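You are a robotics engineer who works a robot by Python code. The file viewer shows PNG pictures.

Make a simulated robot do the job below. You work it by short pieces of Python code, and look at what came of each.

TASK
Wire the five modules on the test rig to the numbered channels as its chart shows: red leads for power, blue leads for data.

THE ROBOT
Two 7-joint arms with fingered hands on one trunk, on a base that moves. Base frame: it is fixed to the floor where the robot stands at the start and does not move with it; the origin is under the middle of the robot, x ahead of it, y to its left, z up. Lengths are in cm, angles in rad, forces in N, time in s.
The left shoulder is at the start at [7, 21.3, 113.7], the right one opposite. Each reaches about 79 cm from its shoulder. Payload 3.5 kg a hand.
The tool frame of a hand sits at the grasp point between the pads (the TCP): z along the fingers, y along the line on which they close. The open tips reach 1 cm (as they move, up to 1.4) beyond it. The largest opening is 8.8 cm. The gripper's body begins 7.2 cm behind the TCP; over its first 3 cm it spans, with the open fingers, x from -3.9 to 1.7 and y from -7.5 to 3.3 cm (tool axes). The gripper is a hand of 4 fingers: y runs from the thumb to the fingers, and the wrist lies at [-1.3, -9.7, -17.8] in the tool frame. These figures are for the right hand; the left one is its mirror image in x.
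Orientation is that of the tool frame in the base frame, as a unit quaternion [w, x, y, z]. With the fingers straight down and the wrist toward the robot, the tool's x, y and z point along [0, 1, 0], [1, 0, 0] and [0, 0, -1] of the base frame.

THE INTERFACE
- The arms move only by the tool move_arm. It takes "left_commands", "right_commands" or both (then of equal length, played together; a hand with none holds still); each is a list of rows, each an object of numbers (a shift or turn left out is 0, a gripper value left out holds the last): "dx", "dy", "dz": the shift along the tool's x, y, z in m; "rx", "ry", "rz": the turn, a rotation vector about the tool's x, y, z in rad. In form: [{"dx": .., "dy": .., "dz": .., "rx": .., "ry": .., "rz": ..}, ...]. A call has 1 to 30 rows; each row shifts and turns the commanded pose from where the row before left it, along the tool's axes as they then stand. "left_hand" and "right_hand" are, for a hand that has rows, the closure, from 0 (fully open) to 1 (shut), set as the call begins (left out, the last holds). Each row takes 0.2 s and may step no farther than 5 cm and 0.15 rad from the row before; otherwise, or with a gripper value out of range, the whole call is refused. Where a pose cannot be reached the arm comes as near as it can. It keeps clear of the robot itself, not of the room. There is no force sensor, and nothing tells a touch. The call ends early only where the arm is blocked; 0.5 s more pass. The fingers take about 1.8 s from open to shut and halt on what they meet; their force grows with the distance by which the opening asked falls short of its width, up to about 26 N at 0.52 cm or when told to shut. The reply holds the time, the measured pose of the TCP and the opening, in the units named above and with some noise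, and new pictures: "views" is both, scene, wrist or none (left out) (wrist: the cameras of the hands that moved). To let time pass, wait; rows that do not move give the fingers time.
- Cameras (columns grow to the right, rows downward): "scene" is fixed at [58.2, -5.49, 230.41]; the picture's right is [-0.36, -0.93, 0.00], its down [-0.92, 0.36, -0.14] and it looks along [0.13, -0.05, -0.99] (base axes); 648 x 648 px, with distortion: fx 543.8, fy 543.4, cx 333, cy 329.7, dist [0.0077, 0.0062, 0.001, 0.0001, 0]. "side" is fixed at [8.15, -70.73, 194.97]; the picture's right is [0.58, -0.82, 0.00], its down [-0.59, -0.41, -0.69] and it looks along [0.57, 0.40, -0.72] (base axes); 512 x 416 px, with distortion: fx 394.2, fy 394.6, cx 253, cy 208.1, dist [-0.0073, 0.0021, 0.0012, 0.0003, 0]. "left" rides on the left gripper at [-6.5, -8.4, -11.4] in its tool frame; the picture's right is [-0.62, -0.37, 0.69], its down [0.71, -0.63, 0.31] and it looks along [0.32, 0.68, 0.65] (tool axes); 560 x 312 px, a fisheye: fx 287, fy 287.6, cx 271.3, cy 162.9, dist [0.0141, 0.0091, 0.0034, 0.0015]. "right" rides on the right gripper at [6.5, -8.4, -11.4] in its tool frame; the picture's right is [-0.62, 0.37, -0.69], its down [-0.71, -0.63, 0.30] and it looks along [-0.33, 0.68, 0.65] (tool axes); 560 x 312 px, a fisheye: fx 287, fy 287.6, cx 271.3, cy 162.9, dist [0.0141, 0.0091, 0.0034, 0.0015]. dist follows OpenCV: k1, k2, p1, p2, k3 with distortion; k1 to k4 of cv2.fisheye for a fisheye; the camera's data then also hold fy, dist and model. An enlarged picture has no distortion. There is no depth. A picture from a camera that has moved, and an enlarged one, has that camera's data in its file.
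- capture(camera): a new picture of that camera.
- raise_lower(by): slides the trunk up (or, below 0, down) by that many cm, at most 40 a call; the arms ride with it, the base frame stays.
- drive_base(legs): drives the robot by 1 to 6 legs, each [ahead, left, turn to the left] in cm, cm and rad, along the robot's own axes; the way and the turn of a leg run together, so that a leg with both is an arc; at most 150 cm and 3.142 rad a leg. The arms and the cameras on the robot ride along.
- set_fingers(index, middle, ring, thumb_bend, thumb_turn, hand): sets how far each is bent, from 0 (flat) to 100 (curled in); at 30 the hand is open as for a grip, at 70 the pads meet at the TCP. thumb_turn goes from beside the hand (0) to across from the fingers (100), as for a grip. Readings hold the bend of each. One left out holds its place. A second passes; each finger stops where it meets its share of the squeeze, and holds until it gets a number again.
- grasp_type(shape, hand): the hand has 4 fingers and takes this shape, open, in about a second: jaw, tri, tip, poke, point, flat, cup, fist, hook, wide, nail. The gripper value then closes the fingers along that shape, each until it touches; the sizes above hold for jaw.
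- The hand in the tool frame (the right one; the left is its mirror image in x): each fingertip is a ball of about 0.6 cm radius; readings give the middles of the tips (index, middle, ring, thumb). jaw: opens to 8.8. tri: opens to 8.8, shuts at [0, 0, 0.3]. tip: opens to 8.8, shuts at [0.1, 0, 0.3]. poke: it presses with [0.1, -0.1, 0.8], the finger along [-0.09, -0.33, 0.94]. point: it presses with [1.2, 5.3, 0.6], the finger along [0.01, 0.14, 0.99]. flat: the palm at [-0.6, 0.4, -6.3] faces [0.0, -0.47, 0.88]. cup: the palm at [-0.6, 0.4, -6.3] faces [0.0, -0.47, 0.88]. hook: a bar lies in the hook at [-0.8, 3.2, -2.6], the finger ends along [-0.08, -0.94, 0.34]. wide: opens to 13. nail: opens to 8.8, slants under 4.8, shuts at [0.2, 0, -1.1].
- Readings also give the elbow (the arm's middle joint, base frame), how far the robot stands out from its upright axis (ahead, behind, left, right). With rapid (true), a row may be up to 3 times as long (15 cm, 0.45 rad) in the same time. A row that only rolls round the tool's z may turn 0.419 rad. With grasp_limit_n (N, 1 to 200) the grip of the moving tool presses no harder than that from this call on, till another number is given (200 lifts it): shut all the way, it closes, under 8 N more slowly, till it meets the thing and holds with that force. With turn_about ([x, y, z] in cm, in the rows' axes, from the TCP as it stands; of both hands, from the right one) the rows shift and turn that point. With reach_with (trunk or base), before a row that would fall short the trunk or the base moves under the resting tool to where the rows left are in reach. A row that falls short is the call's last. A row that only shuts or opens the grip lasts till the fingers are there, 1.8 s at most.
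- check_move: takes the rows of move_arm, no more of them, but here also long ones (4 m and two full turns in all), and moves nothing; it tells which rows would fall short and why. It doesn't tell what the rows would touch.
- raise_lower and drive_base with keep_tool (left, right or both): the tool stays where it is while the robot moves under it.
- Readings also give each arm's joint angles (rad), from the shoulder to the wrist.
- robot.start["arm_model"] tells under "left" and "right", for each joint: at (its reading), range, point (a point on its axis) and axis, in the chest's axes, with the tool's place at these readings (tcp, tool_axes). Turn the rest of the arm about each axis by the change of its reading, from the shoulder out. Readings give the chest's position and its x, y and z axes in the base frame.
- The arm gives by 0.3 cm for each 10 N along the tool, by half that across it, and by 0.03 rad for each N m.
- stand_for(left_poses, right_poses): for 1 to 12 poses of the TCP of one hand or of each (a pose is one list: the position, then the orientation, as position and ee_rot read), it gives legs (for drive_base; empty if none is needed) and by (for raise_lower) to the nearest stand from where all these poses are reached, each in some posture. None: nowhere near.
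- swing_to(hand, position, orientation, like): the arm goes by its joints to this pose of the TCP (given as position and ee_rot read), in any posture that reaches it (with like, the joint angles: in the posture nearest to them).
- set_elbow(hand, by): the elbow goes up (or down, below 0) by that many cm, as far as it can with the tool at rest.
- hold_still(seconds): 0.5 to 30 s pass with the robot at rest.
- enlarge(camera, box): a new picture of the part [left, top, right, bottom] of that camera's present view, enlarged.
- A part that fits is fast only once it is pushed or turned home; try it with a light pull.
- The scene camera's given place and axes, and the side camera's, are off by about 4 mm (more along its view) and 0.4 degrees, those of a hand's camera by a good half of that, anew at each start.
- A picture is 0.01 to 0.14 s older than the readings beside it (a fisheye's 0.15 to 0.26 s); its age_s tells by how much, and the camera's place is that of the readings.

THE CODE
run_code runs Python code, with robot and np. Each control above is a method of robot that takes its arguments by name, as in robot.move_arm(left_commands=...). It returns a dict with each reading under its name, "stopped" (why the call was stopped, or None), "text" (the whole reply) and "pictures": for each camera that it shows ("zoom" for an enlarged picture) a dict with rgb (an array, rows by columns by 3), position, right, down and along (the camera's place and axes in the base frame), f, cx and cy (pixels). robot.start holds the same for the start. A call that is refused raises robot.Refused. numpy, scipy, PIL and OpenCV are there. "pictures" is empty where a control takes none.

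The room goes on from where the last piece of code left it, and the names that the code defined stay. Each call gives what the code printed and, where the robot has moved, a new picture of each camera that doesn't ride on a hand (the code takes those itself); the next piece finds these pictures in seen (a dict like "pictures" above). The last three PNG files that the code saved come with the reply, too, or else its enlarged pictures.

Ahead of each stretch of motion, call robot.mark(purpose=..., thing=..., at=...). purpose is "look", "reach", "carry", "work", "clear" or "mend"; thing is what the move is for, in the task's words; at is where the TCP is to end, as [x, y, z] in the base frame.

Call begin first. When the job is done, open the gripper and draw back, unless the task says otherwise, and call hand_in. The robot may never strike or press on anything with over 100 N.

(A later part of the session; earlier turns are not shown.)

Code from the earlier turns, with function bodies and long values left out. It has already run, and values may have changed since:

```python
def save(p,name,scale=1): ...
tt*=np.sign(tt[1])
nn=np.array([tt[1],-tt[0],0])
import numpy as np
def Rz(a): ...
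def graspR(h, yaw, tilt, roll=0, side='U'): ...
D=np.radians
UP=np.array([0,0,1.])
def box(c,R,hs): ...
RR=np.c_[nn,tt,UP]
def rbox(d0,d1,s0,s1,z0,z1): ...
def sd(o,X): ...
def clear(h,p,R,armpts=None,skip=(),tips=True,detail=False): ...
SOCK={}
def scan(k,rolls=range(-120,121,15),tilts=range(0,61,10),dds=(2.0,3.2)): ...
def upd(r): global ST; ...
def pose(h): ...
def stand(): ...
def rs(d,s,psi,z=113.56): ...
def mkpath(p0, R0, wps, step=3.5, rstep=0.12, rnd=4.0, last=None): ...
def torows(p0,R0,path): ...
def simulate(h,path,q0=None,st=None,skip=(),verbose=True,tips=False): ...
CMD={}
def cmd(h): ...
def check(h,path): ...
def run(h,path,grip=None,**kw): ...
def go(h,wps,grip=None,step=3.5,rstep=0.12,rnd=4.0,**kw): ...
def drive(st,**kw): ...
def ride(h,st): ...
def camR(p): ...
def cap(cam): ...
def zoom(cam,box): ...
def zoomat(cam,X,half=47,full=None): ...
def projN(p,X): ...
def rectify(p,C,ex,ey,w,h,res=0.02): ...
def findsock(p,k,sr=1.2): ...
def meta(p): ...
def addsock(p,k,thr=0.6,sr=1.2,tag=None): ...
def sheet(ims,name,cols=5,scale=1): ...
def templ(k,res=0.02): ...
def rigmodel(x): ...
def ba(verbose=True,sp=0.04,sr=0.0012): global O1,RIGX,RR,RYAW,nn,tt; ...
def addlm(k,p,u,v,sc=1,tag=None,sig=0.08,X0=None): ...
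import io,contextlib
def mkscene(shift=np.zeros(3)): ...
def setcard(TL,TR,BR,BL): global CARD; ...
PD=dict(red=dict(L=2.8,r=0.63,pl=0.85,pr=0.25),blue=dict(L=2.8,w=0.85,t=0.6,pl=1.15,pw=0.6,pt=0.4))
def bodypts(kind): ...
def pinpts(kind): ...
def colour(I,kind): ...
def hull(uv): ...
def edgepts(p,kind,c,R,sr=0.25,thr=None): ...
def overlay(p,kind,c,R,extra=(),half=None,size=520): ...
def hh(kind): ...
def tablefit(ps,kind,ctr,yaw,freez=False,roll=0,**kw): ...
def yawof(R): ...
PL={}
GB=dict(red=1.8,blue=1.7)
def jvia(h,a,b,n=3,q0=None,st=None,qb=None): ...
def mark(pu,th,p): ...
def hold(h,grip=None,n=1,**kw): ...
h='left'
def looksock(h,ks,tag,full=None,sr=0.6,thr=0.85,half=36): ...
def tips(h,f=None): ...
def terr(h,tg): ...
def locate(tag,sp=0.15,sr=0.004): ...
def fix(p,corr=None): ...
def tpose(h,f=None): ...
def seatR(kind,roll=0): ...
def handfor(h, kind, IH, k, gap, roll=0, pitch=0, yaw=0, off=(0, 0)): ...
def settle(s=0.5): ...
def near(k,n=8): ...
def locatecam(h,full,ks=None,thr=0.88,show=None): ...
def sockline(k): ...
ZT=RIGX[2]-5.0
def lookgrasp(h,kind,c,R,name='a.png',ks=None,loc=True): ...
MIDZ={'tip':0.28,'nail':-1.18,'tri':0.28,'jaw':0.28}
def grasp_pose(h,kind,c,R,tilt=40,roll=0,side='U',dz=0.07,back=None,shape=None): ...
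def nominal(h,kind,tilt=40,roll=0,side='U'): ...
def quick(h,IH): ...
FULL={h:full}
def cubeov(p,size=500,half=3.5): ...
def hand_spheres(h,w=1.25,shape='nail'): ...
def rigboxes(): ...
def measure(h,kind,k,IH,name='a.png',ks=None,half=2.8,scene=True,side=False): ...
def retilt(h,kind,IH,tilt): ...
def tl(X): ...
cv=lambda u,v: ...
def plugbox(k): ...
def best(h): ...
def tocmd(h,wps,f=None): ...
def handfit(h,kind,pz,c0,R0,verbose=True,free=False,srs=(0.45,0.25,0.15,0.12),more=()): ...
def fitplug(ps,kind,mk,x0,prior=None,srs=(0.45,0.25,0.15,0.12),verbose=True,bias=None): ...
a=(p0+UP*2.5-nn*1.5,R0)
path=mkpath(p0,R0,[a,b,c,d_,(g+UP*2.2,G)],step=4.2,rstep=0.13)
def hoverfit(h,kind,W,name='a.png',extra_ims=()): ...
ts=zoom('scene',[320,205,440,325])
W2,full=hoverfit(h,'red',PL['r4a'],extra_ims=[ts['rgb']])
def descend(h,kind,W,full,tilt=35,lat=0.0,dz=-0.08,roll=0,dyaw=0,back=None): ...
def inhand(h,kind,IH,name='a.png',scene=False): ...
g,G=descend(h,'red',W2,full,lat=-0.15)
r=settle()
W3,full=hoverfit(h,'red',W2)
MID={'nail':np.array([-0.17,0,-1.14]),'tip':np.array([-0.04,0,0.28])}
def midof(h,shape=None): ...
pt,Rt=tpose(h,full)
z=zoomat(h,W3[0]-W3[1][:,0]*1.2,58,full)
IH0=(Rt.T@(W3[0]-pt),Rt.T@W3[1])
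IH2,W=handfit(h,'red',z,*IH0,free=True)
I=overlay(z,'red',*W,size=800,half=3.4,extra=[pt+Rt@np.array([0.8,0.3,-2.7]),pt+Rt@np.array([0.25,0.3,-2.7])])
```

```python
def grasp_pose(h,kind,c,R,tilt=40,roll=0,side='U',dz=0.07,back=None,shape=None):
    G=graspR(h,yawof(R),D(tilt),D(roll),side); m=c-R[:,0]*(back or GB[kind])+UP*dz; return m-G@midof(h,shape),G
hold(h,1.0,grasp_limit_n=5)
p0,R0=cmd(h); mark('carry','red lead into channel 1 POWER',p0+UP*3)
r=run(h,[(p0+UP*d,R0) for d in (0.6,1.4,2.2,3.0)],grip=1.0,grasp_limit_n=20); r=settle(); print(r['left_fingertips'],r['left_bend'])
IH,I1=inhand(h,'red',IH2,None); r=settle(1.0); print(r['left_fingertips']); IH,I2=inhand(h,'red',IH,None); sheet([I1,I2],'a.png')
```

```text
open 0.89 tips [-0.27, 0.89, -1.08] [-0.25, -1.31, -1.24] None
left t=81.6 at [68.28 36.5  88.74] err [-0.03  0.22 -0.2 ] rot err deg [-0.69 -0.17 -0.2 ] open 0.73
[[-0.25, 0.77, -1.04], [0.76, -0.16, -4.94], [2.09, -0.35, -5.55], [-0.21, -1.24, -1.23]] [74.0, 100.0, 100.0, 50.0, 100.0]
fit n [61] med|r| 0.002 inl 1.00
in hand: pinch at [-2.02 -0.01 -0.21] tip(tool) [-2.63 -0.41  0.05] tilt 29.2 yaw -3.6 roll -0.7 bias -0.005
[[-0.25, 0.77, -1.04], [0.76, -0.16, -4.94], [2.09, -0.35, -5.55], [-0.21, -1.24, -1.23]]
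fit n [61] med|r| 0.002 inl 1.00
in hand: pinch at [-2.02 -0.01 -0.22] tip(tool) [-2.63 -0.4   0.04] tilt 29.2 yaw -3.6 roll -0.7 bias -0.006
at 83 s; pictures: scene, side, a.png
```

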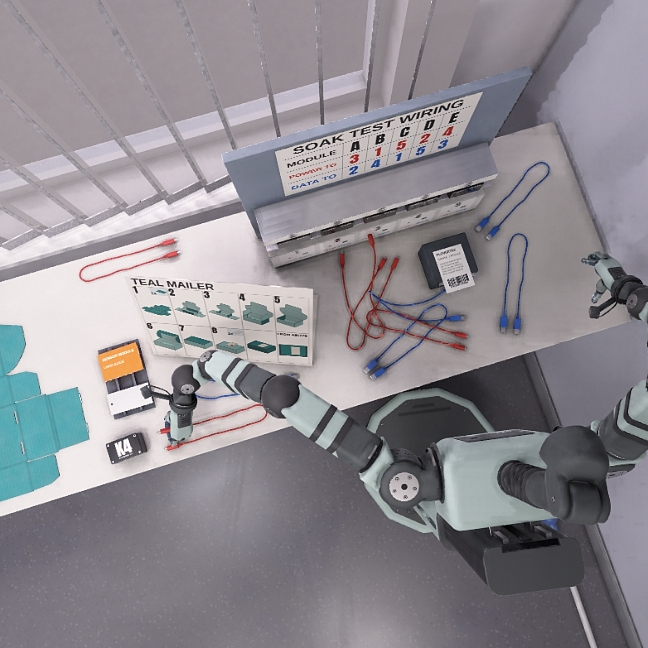

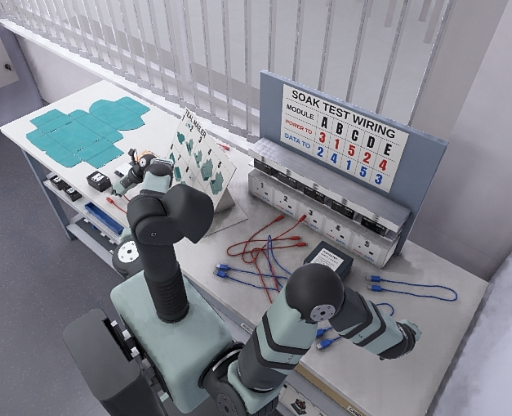

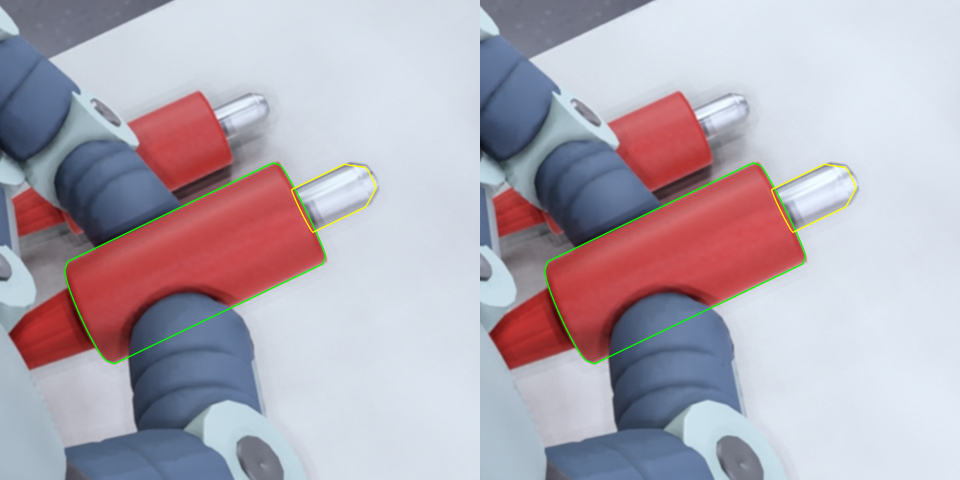

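```python
def Ry_(h,yaw,tilt=30,roll=0): return graspR(h,D(yaw),D(tilt),D(roll))
p0,R0=cmd(h)
tg=handfor(h,'red',IH,'1p',2.5,yaw=-2.5,pitch=-1.5); print(clear(h,*handfor(h,'red',IH,'1p',-0.9,yaw=-2.5,pitch=-1.5),detail=True))
wps=tocmd(h,[([66,31,98],Ry_(h,76,33)),([62,5,102],Ry_(h,45)),([62,-37,101],Ry_(h,5)),([80,-22,97],Ry_(h,-5)),(tg[0]-nn*2.5-tt*2.5+UP*1,tg[1]),tg])
path=mkpath(p0,R0,wps,step=3.6,rstep=0.12); simulate(h,path); print(check(h,path))
mark('carry','red lead into channel 1 POWER',tg[0]); r=run(h,path); settle()
M=measure(h,'red','1p',IH)
```

```text
{'table': 4.1, 'rig': 1.3, 'support': 3.1, 'rigtop': 0.9, 'mod0': 1.9, 'mod1': 0.4}
left 36 rows; worst clr (1.43, 'support', 35) min margin 0.05 max err 1.63 q [ 2.09  0.15  0.15  1.51  0.9  -0.03  1.54] elbow [ 66.09 -15.51 125.85]
left hand would fall short: row 6, 7, 8, 9, 10, 11, 12 (row 6: joint 4 at its end (1 is at the shoulder); short by 4.4 cm and 0.087 rad; another posture of the arm reaches the last pose; with reach_with the robot looks for a place from which the rows are in reach)
left 
STOPPED None time: 85.8
left_position: [62.17, 6.24, 101.84]
left_ee_rot: [0.236, -0.383, 0.886, 0.108]
left_opening: 0.62
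left_shape: nail
left_bend: [75.0, 100.0, 100.0, 50.0, 100.0]
left_fingertips: [[-0.31, 0.7, -1.15], [0.76, -0.16, -4.94], [2.09, -0.35, -5.55], [-0.29, -1.2, -1.17]]
left_joint angles: [2.882, 0.339, -0.01, 2.512, 1.22, -0.415, 2.258]
left_elbow: [51.21, -5.81, 139.89]
left hand out of re
Traceback (most recent call last):
  File "code57", line 6, in <module>
    mark('carry','red lead into channel 1 POWER',tg[0]); r=run(h,path); settle()
                                                           ~~~^^^^^^^^
RuntimeError: stopped
at 86 s; pictures: scene, side
```

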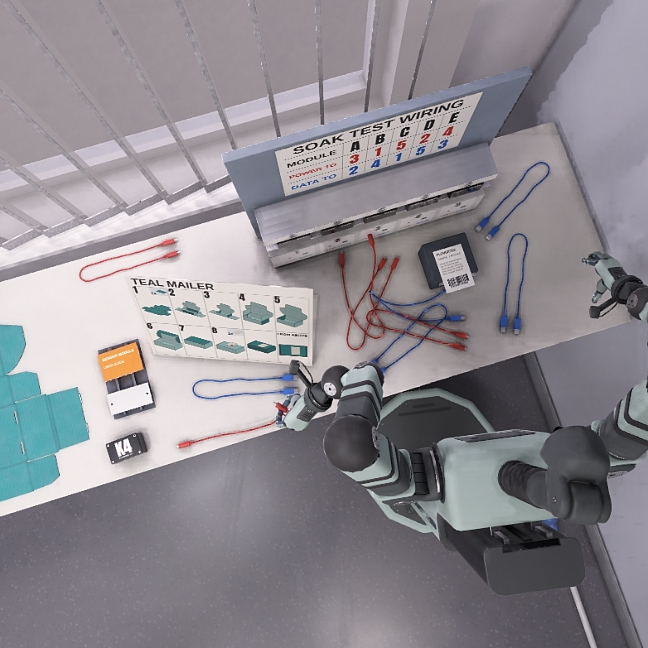

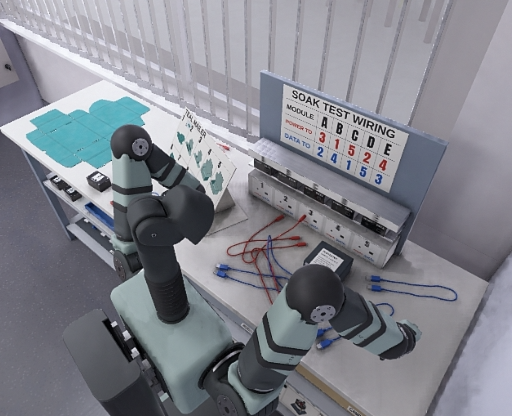

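```python
print(ST['text'][400:1300])
ts=zoom('scene',[165,325,365,525]); save(ts,'a.png',1.5); IH,I=inhand(h,'red',IH,None); f=cap(h); sheet([I,f['rgb']],'b.png',2)
```

```text
ach, approached as far as the arm can: row 11 (row 11: joint 4 at its end (1 is at the shoulder); short by 1.2 cm and 0.017 rad)
right_position: [63.82, -74.47, 100.69]
right_ee_rot: [-0.001, 0.789, 0.615, -0.001]
right_opening: 8.75
right_shape: jaw
right_bend: [30.0, 30.0, 30.0, 30.0, 97.0]
right_fingertips: [[0.55, 4.92, 0.17], [-0.88, 5.06, 0.27], [-2.32, 5.12, 0.01], [0.01, -4.97, 0.12]]
right_joint angles: [2.775, 0.019, -0.569, 2.192, -0.466, -0.01, -0.335]
right_elbow: [41.07, -59.14, 140.35]
left joints allow a turn about the tool's z of: [0.0, -1.047]
trunk travel left (down, up): [-70.0, 14.0]
robot x, y, heading: [27.1, -31.9, -0.242]
stands out: [52.2, 26.5, 47.0, 38.6]
chest position: [27.7, -31.7, 113.68]
chest axes: [[0.9698, -0.2439, -0.0023], [0.2439, 0.9698, -0.001], [0.0025, 0.0004, 1.0]]
fit n [60] med|r| 0.002 inl 0.98
in hand: pinch at [-2.01 -0.   -0.18] tip(tool) [-2.62 -0.44  0.05] tilt 28.6 yaw -3.8 roll -0.7 bias -0.002
at 87 s; pictures: a.png, b.png
```

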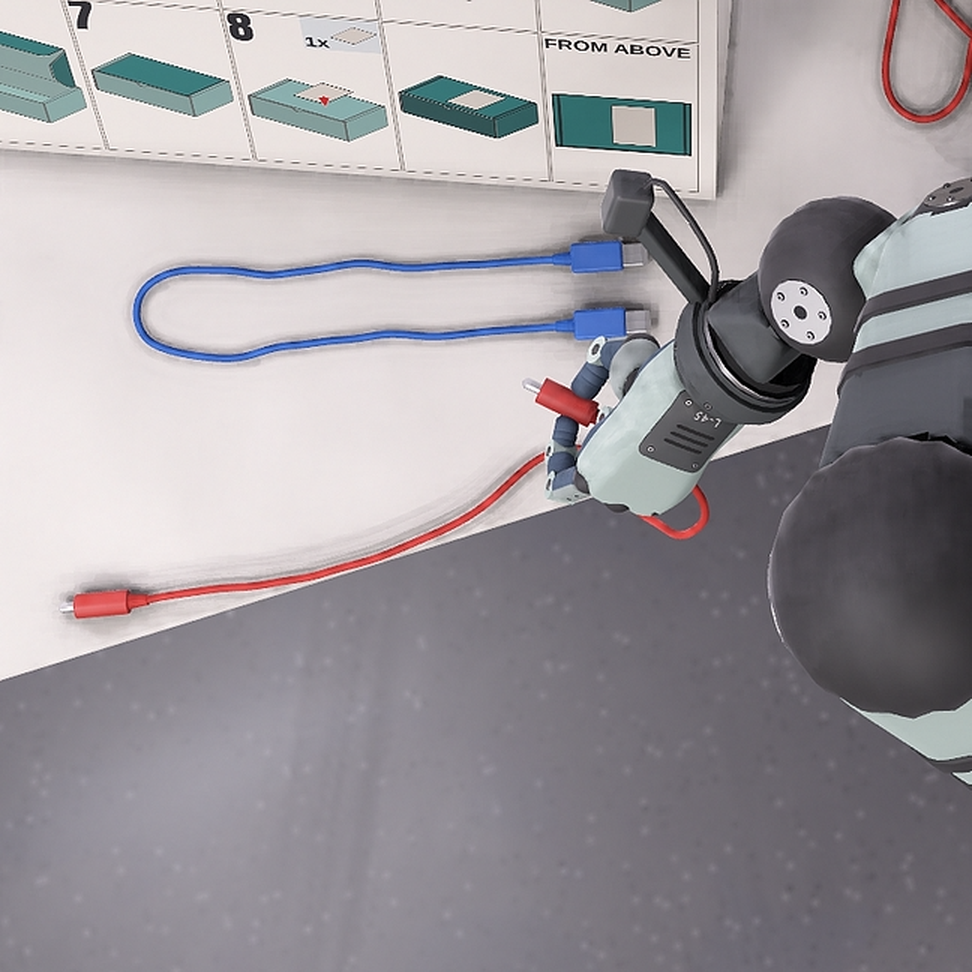

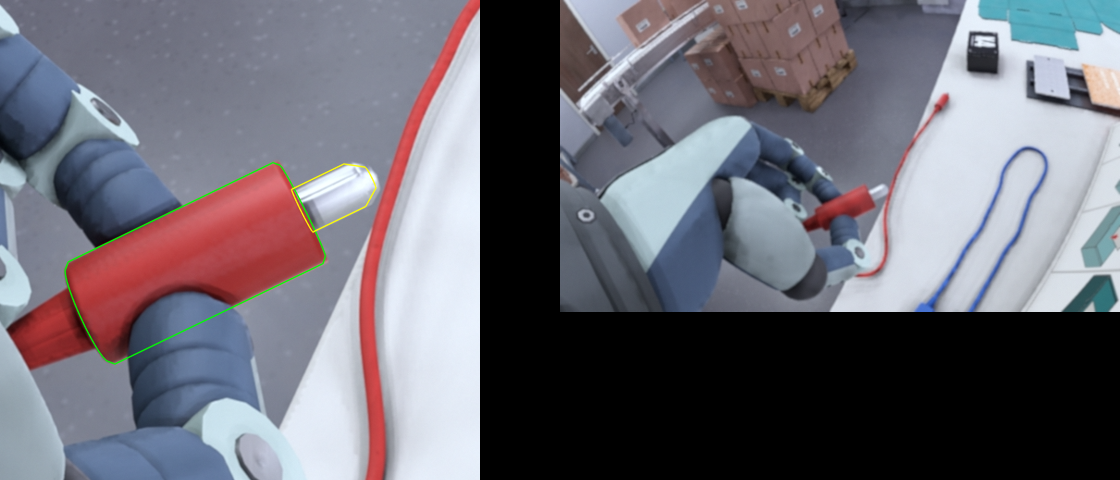

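```python
def check(h,path):
    p0,R0=cmd(h); k=int(np.ceil(len(path)/30)); sub=path[k-1::k]
    if len(path)%k: sub=sub[:29]+path[-1:]
    t=robot.check_move(**{h+'_commands':torows(p0,R0,sub)})['text']; return t.split('\n')[0][:500]
def safe(h,path,minclr=0.6,start=0,skip=(),extra=()):
    q,worst,we=simulate(h,path[start:],skip=skip); t=check(h,path+list(extra)); print(t)
    if 'every row' not in t or worst[0]<minclr: raise RuntimeError('not run')
p0,R0=cmd(h)
wps=tocmd(h,[([66,-2,101],Ry_(h,60)),([66,-18,99],Ry_(h,52)),([66,-35,98],Ry_(h,25)),([81,-23,97],Ry_(h,0)),(tg[0]-nn*2.0-tt*3+UP*1,tg[1]),tg])
path=mkpath(p0,R0,wps,step=3.8,rstep=0.12); safe(h,path)
mark('carry','red lead into channel 1 POWER',tg[0]); r=run(h,path); settle()
M=measure(h,'red','1p',IH)
```

```text
left 23 rows; worst clr (1.14, 'support', 22) min margin 0.05 max err 1.33 q [ 2.09  0.16  0.15  1.52  0.89 -0.02  1.54] elbow [ 66.11 -15.1  125.84]
left hand would fall short: row 10, 11, 12 (row 10: the arm would meet the robot's body; short by 2.4 cm and 0.07 rad; another posture of the arm reaches the last pose; with reach_with the robot looks for a place from which the rows are in reach)
Traceback (most recent call last):
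  File "code59", line 10, in <module>
    path=mkpath(p0,R0,wps,step=3.8,rstep=0.12); safe(h,path)
                                                ~~~~^^^^^^^^
  File "code59", line 7, in safe
    if 'every row' not in t or worst[0]<minclr: raise RuntimeError('not run')
                                                ^^^^^^^^^^^^^^^^^^^^^^^^^^^^^
RuntimeError: not run
at 87 s; pictures: scene, side
```

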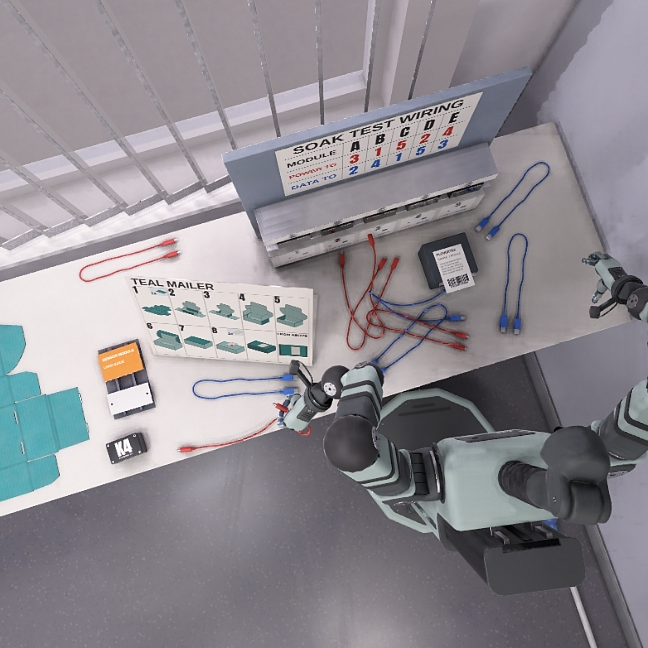

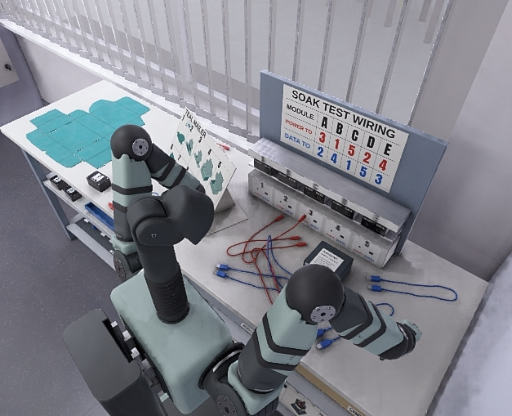

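```python
wps=tocmd(h,[([66,-2,101],Ry_(h,60)),([66,-18,99],Ry_(h,52,20,-10)),([68,-33,98],Ry_(h,25,15,-20)),([81,-23,97],Ry_(h,0,25,-8)),(tg[0]-nn*2.0-tt*3+UP*1,tg[1]),tg])
path=mkpath(p0,R0,wps,step=3.8,rstep=0.12); safe(h,path)
mark('carry','red lead into channel 1 POWER',tg[0]); r=run(h,path); settle()
M=measure(h,'red','1p',IH)
```

```text
left 22 rows; worst clr (1.14, 'support', 21) min margin 0.07 max err 0.00 q [ 2.09  0.16  0.15  1.52  0.89 -0.02  1.54] elbow [ 66.11 -15.1  125.84]
every row is in reach
left t=91.8 at [94.3  -8.06 89.85] err [0.4  0.03 0.11] rot err deg [ 0.09 -0.19 -0.3 ] open 0.65
sockets used ['1p', '1d']
25 shift [ 0.06 -0.05  0.  ] rot [-0.02 -0.03 -0.03] sig [0.06 0.05 0.05] [0.2  0.2  0.19] rms 0.000
fit n [59] med|r| 0.003 inl 1.00
in hand: pinch at [-2.1   0.03 -0.14] tip(tool) [-2.74 -0.26  0.01] tilt 26.2 yaw -0.5 roll -0.6 bias -0.008
wrist tip vs 1p : depth -2.08 left 0.07 up 0.19 | yaw 0.3 pitch 4.9 roll 0.6 | face gap 2.96
both  tip vs 1p : depth -2.08 left 0.04 up 0.22 | yaw 0.9 pitch 4.0 roll 0.5 | face gap 2.96
at 95 s; pictures: scene, side, a.png
```

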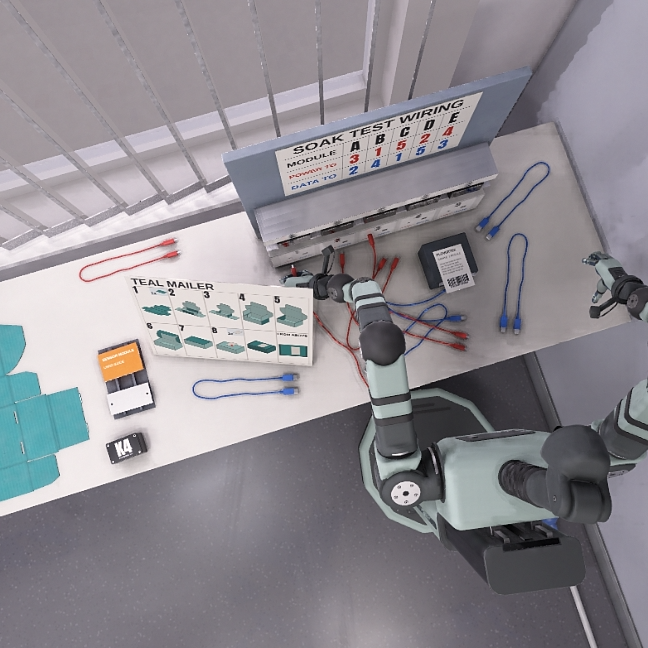

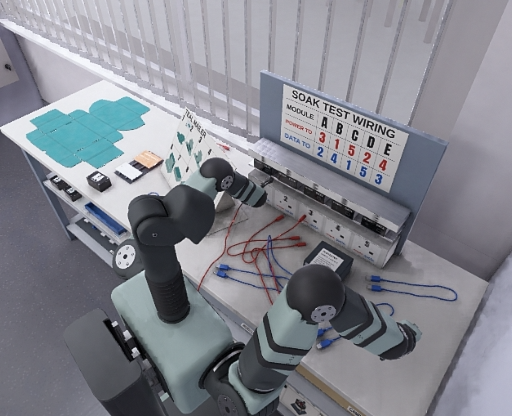

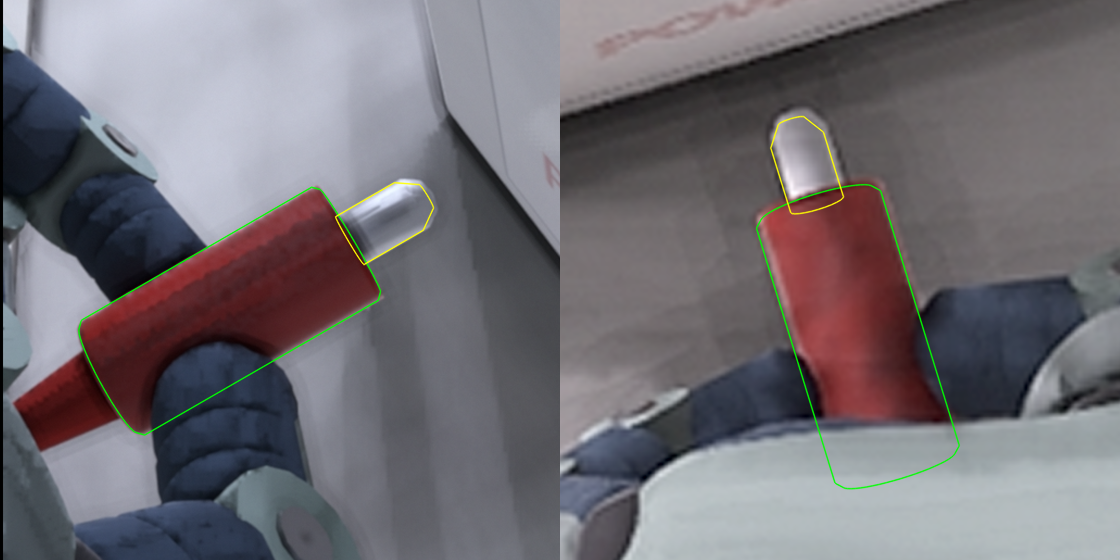

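```python
def approach(h,kind,k,M,gap,step=0.9,**kw):
    IH=M.get('IHb',M['IH']); t=handfor(h,kind,IH,k,gap,**kw); print('seated clr',clear(h,*handfor(h,kind,IH,k,-PD[kind]['pl'],**kw),detail=True))
    wps=tocmd(h,[t],M['full']); p0,R0=cmd(h); path=mkpath(p0,R0,wps,step=step,rstep=0.05)
    tx=check(h,path+[(path[-1][0]+nn*(gap+PD[kind]['pl']+0.6),path[-1][1])])
    if 'every row' not in tx: raise RuntimeError(tx)
    run(h,path,grip=1.0,grasp_limit_n=26); settle(); return t
mark('work','red lead into channel 1 POWER',SOCK['1p']-nn*2)
approach(h,'red','1p',M,0.2,yaw=-2,pitch=-3)
M=measure(h,'red','1p',M['IHb'],ks=['1p','1d','2p','Ad'])
```

```text
seated clr {'table': 4.0, 'rig': 1.4, 'card': 5.8, 'support': 3.0, 'rigtop': 1.4, 'mod0': 2.1, 'mod1': 0.9}
left t=96.6 at [95.95 -8.03 89.69] err [0.18 0.13 0.13] rot err deg [ 0.03 -0.31 -0.16] open 0.64
sockets used ['1d']
26 shift [ 0.04 -0.03  0.  ] rot [-0.01 -0.02 -0.01] sig [0.07 0.06 0.14] [0.22 0.22 0.23] rms 0.000
fit n [60] med|r| 0.004 inl 0.98
in hand: pinch at [-2.19 -0.03 -0.16] tip(tool) [-2.81 -0.65 -0.03] tilt 25.3 yaw -8.7 roll -0.4 bias -0.007
wrist tip vs 1p : depth -0.27 left -0.29 up -0.07 | yaw -10.5 pitch 4.9 roll 1.1 | face gap 1.13
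both  tip vs 1p : depth -0.25 left -0.30 up -0.07 | yaw -8.4 pitch 1.5 roll 1.0 | face gap 1.12
at 97 s; pictures: scene, side, a.png
```

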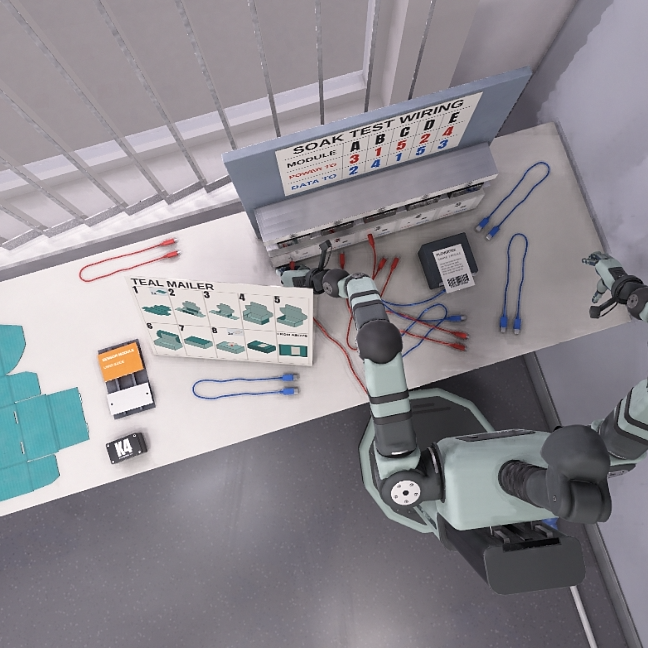

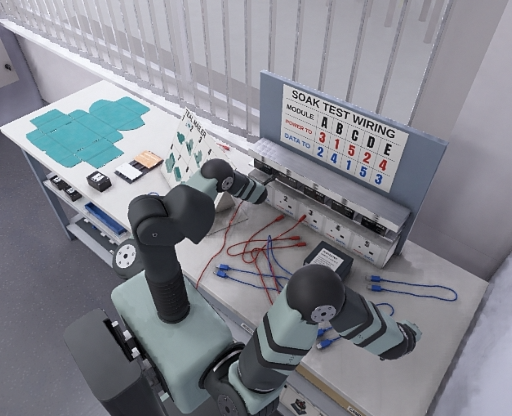

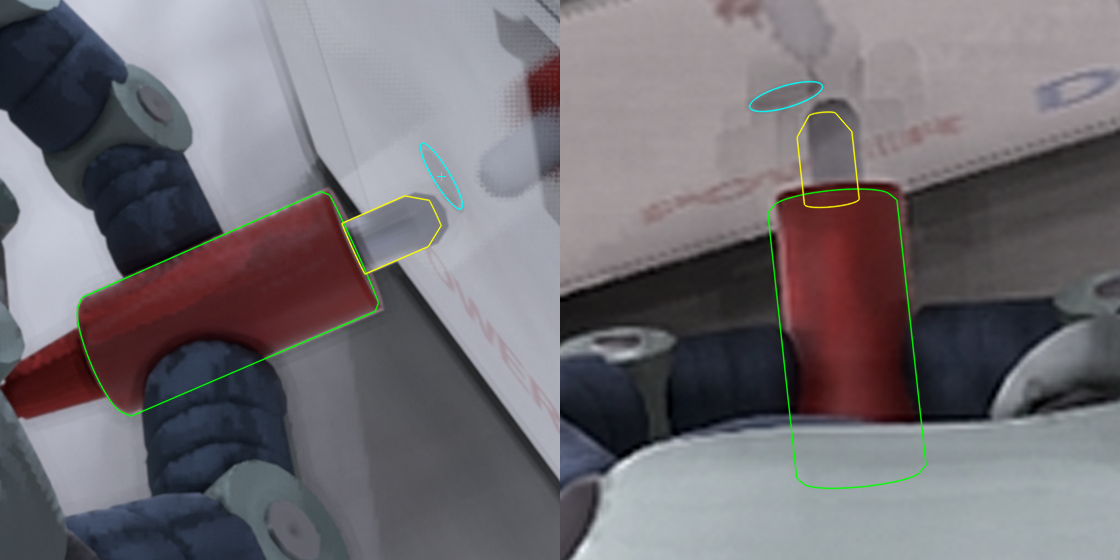

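```python
def measure(h,kind,k,IH,name='a.png',ks=None,half=2.8,scene=True,side=False,thr=0.85):
    full=cap(h); FULL[h]=full
    with contextlib.redirect_stdout(io.StringIO()) as f_: locatecam(h,full,ks,thr=thr)
    print(f_.getvalue().split(' rot')[0].replace('\n',' ')); pt,Rt=tpose(h,full); c=pt+Rt@IH[0]; R=Rt@IH[1]
    pz=zoomat(h,c-R[:,0]*0.6,58,full); pz['dx']=full['dx']
    def rep(W,lab):
        c,R=W; tip=c+R[:,0]*PD[kind]['pl']; e=RR.T@(tip-SOCK[k]); a=RR.T@R
        print(lab,'tip vs',k,': depth %.2f left %.2f up %.2f'%tuple(e),'| yaw %.1f pitch %.1f roll %.1f'%(np.degrees(np.arcsin(a[1,0])),np.degrees(np.arcsin(a[2,0])),np.degrees(np.arcsin(a[2,1]))),'| face gap %.2f'%(-nn@(c-SOCK[k]))); return e
    IH2,W=handfit(h,kind,pz,*IH,verbose=not(scene or side)); e=rep(W,'wrist'); out=dict(IH=IH2,W=W,full=full,pz=pz,e=e,IHb=IH2,Wb=W,eb=e)
    for cam in ['scene']*scene+['side']*side: out[cam]=zoomat(cam,SOCK[k],54 if cam=='scene' else 43)
    more=[out[c] for c in('scene','side') if c in out]
    if more: out['IHb'],out['Wb']=handfit(h,kind,pz,*IH2,more=more,srs=(0.3,0.2,0.15,0.12)); out['eb']=rep(out['Wb'],'both ')
    if name: sheet([overlay(p,kind,*out['Wb'],extra=[sockline(k)],size=520,half=half) for p in [pz]+more],name,3)
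    return out
def enter(h,kind,k,M,depth,gap=0.15,**kw):
    IH=M['IHb']; ts=[handfor(h,kind,IH,k,g_,**kw) for g_ in (gap,-depth)]; print('seated clr',clear(h,*handfor(h,kind,IH,k,-PD[kind]['pl'],**kw),detail=True))
    wps=tocmd(h,ts,M['full']); p0,R0=cmd(h); path=mkpath(p0,R0,wps[:1],step=0.7,rstep=0.04)+mkpath(*wps[0],wps[1:],step=0.3)
    tx=check(h,path+[(path[-1][0]+nn*(PD[kind]['pl']-depth+0.5),path[-1][1])])
    if 'every row' not in tx: raise RuntimeError(tx)
    run(h,path); settle()
enter(h,'red','1p',M,0.45,yaw=-4,pitch=-3)
M=measure(h,'red','1p',M['IHb'],ks=['1d','2p','Ad']); print('cmd-true',RR.T@(CMD[h][0]-tpose(h,M['full'])[0]))
```

```text
seated clr {'table': 3.9, 'rig': 1.4, 'support': 2.8, 'rigtop': 1.1, 'mod0': 1.8, 'mod1': 0.6}
left t=99.5 at [96.5 -8.3 89.6] err [ 0.03 -0.2   0.04] rot err deg [ 0.17 -0.4  -0.23] open 0.66
sockets used ['1d'] 27 shift [ 0.1  -0.01  0.02]
wrist tip vs 1p : depth -0.02 left 0.20 up 0.20 | yaw 0.5 pitch 10.5 roll 0.7 | face gap 0.88
fit n [59, 44] med|r| 0.005 inl 0.94
in hand: pinch at [-2.03  0.02 -0.28] tip(tool) [-2.81 -0.34 -0.38] tilt 21.4 yaw -1.7 roll -0.4 bias -0.014
both  tip vs 1p : depth -0.01 left 0.15 up 0.26 | yaw 0.6 pitch 10.2 roll 0.7 | face gap 0.88
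cmd-true [-0.03  0.2  -0.04]
at 100 s; pictures: scene, side, a.png
```

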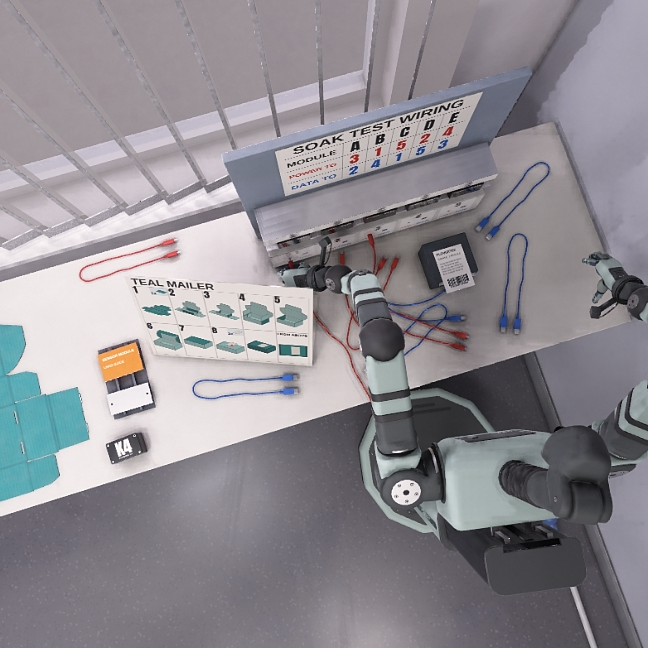

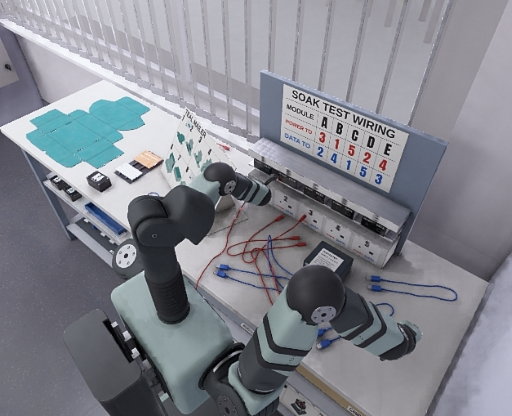

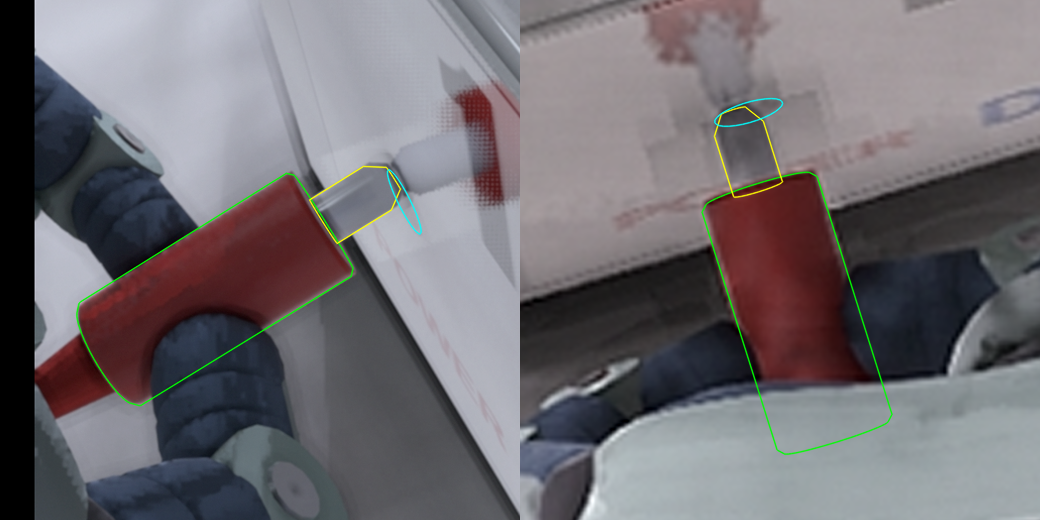

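```python
mark('mend','red lead into channel 1 POWER',SOCK['1p']-nn*3)
IH=M['IHb']; t=handfor(h,'red',IH,'1p',0.22,yaw=-1,pitch=-7); print(clear(h,*t,detail=True))
p0,R0=cmd(h); w=tocmd(h,[t],M['full'])[0]
run(h,[(p0-nn*0.3,R0)]+mkpath(p0-nn*0.3,R0,[w],step=0.4,rstep=0.04)); settle()
M=measure(h,'red','1p',IH,ks=['1p','1d','2p','Ad']); print('cmd-true',RR.T@(CMD[h][0]-tpose(h,M['full'])[0]),ST['left_fingertips'])
```

```text
{'table': 3.8, 'rig': 2.4, 'support': 2.4, 'rigtop': 1.6, 'mod0': 2.3, 'mod1': 1.1}
left t=100.9 at [96.31 -8.07 89.58] err [0.15 0.11 0.16] rot err deg [ 0.24 -0.61  0.12] open 0.56
sockets used ['1d'] 28 shift [-0.06 -0.01 -0.01]
wrist tip vs 1p : depth -0.06 left 0.61 up 0.39 | yaw 6.2 pitch 11.7 roll -0.8 | face gap 0.91
fit n [59, 43] med|r| 0.009 inl 0.97
in hand: pinch at [-2.16 -0.04 -0.29] tip(tool) [-2.96  0.09 -0.49] tilt 18.6 yaw 6.2 roll -0.3 bias -0.012
both  tip vs 1p : depth -0.04 left 0.67 up 0.31 | yaw 7.4 pitch 9.8 roll -1.1 | face gap 0.90
cmd-true [-0.15 -0.03 -0.17] [[-0.29, 0.65, -1.04], [0.76, -0.16, -4.94], [2.09, -0.35, -5.55], [-0.4, -1.2, -1.32]]
at 101 s; pictures: scene, side, a.png
```

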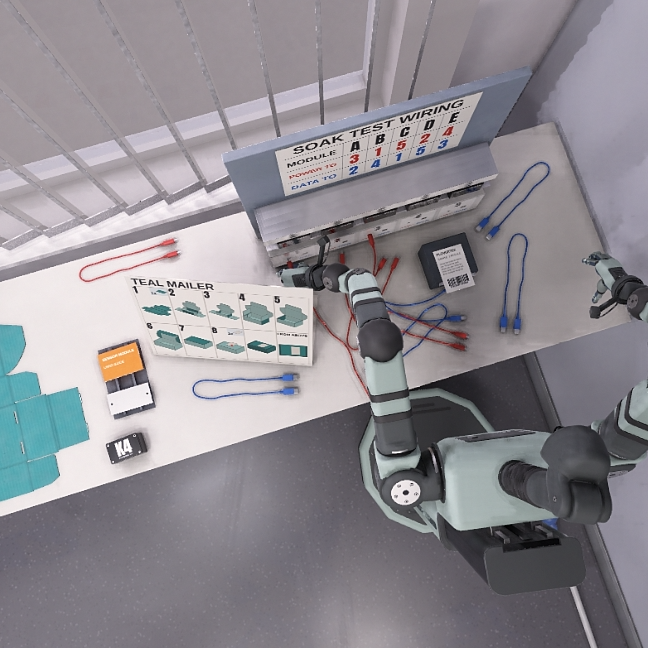

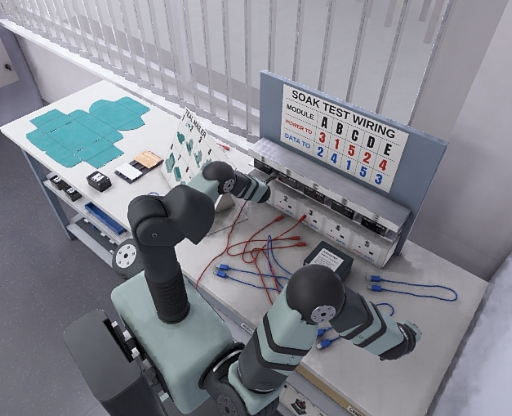

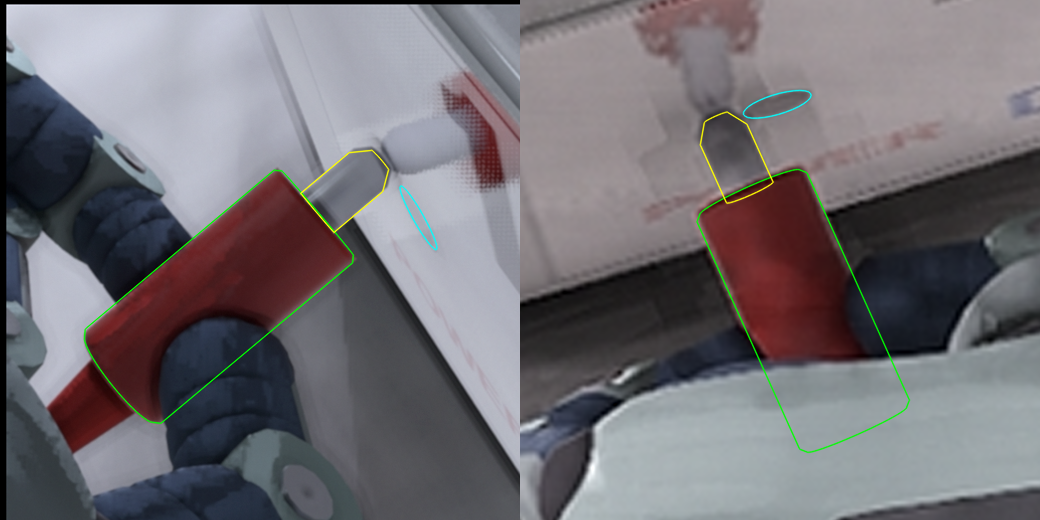

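```python
p0,R0=cmd(h); a=p0-nn*0.22-UP*0.25-tt*0.15
run(h,[(a,R0),(a,R0),(a,R0)],grip=1.0,grasp_limit_n=12); settle()
M=measure(h,'red','1p',M['IHb'],ks=['1p','1d','2p','Ad']); print('cmd-true',RR.T@(CMD[h][0]-tpose(h,M['full'])[0]),ST['left_fingertips'])
```

```text
left t=102.4 at [96.26 -8.15 89.26] err [0.33 0.16 0.09] rot err deg [ 0.14 -0.49  0.09] open 0.68
sockets used ['1d'] 29 shift [ 0.02 -0.03 -0.  ]
wrist tip vs 1p : depth -0.02 left 0.40 up -0.38 | yaw 5.0 pitch 7.9 roll -0.8 | face gap 0.89
fit n [60, 45] med|r| 0.006 inl 0.97
in hand: pinch at [-2.13  0.08 -0.2 ] tip(tool) [-2.89 -0.11 -0.32] tilt 20.3 yaw 3.7 roll -0.1 bias -0.014
both  tip vs 1p : depth -0.01 left 0.34 up -0.29 | yaw 4.7 pitch 8.2 roll -0.8 | face gap 0.88
cmd-true [-0.37 -0.05  0.  ] [[-0.29, 0.8, -0.99], [0.66, -0.22, -4.92], [2.11, -0.4, -5.49], [-0.38, -1.26, -1.25]]
at 103 s; pictures: scene, side, a.png
```

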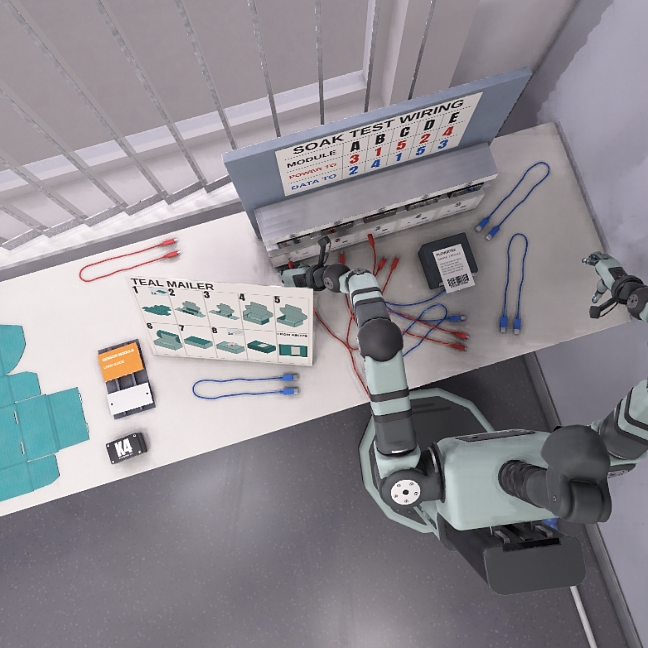

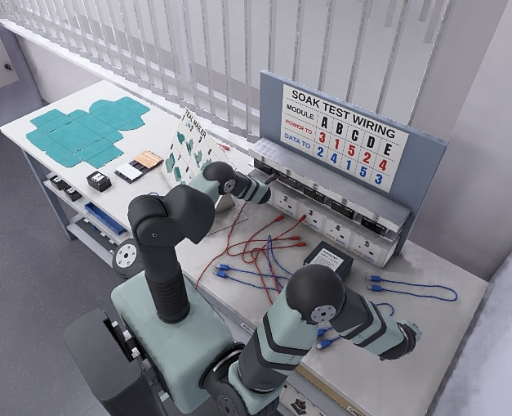

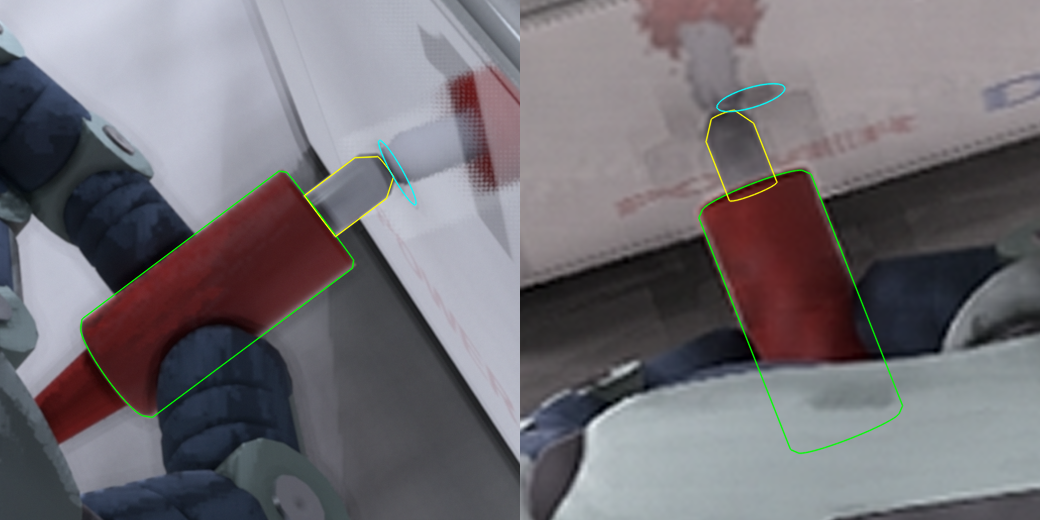

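```python
p0,R0=cmd(h); a=p0-nn*0.25; b=a+UP*0.27-tt*0.25
run(h,[(a,R0),(b,R0)]); settle()
M=measure(h,'red','1p',M['IHb'],ks=['1p','1d','2p','Ad']); print('cmd-true',RR.T@(CMD[h][0]-tpose(h,M['full'])[0]),ST['left_fingertips'])
```

```text
left t=103.6 at [96.02 -8.52 89.53] err [0.36 0.02 0.09] rot err deg [-0.   -0.49  0.17] open 0.67
sockets used ['1d'] 30 shift [ 0.09 -0.02  0.02]
wrist tip vs 1p : depth -0.26 left -0.02 up -0.24 | yaw 3.3 pitch 4.7 roll -0.6 | face gap 1.13
fit n [59, 44] med|r| 0.006 inl 0.95
in hand: pinch at [-2.15  0.07 -0.19] tip(tool) [-2.84 -0.18 -0.12] tilt 24.0 yaw 2.4 roll 0.0 bias -0.012
both  tip vs 1p : depth -0.25 left -0.04 up -0.21 | yaw 3.4 pitch 4.6 roll -0.6 | face gap 1.13
cmd-true [-0.33  0.02 -0.01] [[-0.29, 0.8, -0.99], [0.66, -0.22, -4.92], [2.11, -0.4, -5.49], [-0.38, -1.26, -1.25]]
at 104 s; pictures: scene, side, a.png
```

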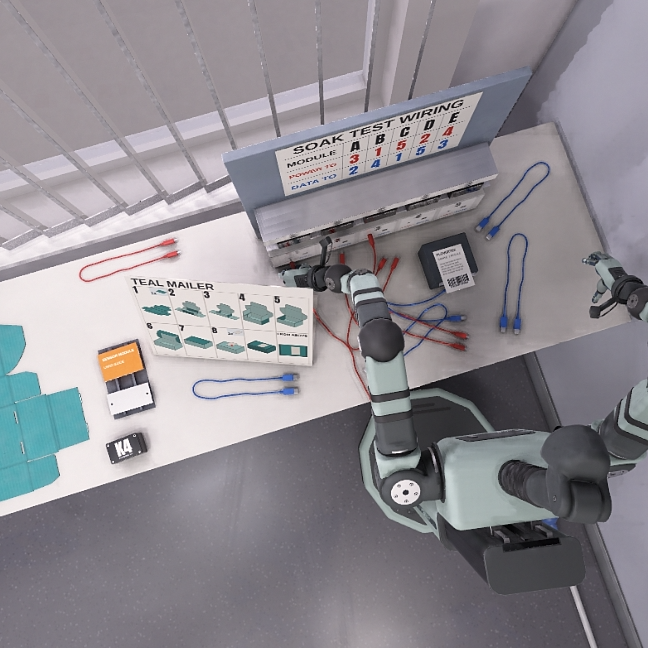

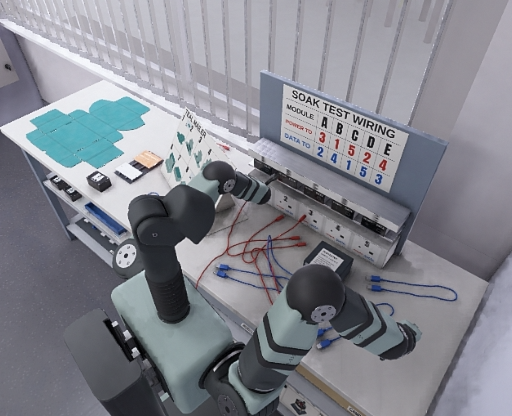

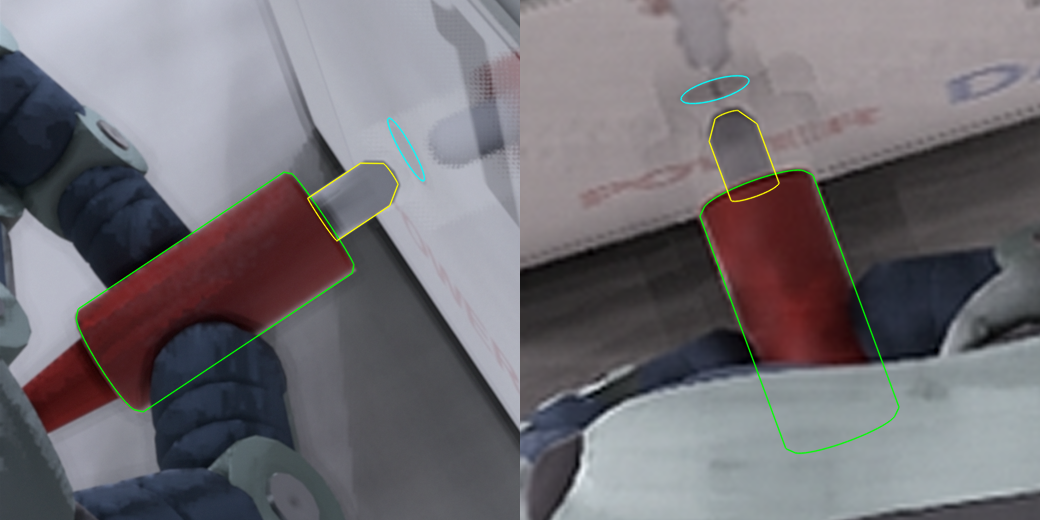

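```python
mark('work','red lead into channel 1 POWER',SOCK['1p']-nn*2)
OFFN=RR.T@(CMD[h][0]-tpose(h,M['full'])[0])
enter(h,'red','1p',M,0.35,gap=0.2,yaw=0,pitch=-4)
M=measure(h,'red','1p',M['IHb'],ks=['1d','2p','Ad']); print('load',RR.T@(CMD[h][0]-tpose(h,M['full'])[0])-OFFN)
```

```text
seated clr {'table': 4.0, 'rig': 1.5, 'support': 3.1, 'rigtop': 1.0, 'mod0': 2.0, 'mod1': 0.5}
left t=105.4 at [96.48 -8.36 89.8 ] err [0.21 0.03 0.12] rot err deg [-0.08 -0.15  0.11] open 0.72
sockets used ['1d'] 31 shift [-0.06 -0.09 -0.04]
wrist tip vs 1p : depth 0.11 left 0.00 up 0.02 | yaw 0.2 pitch 2.0 roll -0.3 | face gap 0.77
fit n [59, 40] med|r| 0.008 inl 0.87
in hand: pinch at [-2.03  0.01 -0.04] tip(tool) [-2.67 -0.12 -0.01] tilt 24.5 yaw 1.8 roll 0.1 bias -0.009
both  tip vs 1p : depth 0.14 left 0.01 up -0.00 | yaw -0.6 pitch 3.1 roll -0.3 | face gap 0.74
load [ 0.12  0.06 -0.19]
at 106 s; pictures: scene, side, a.png
```

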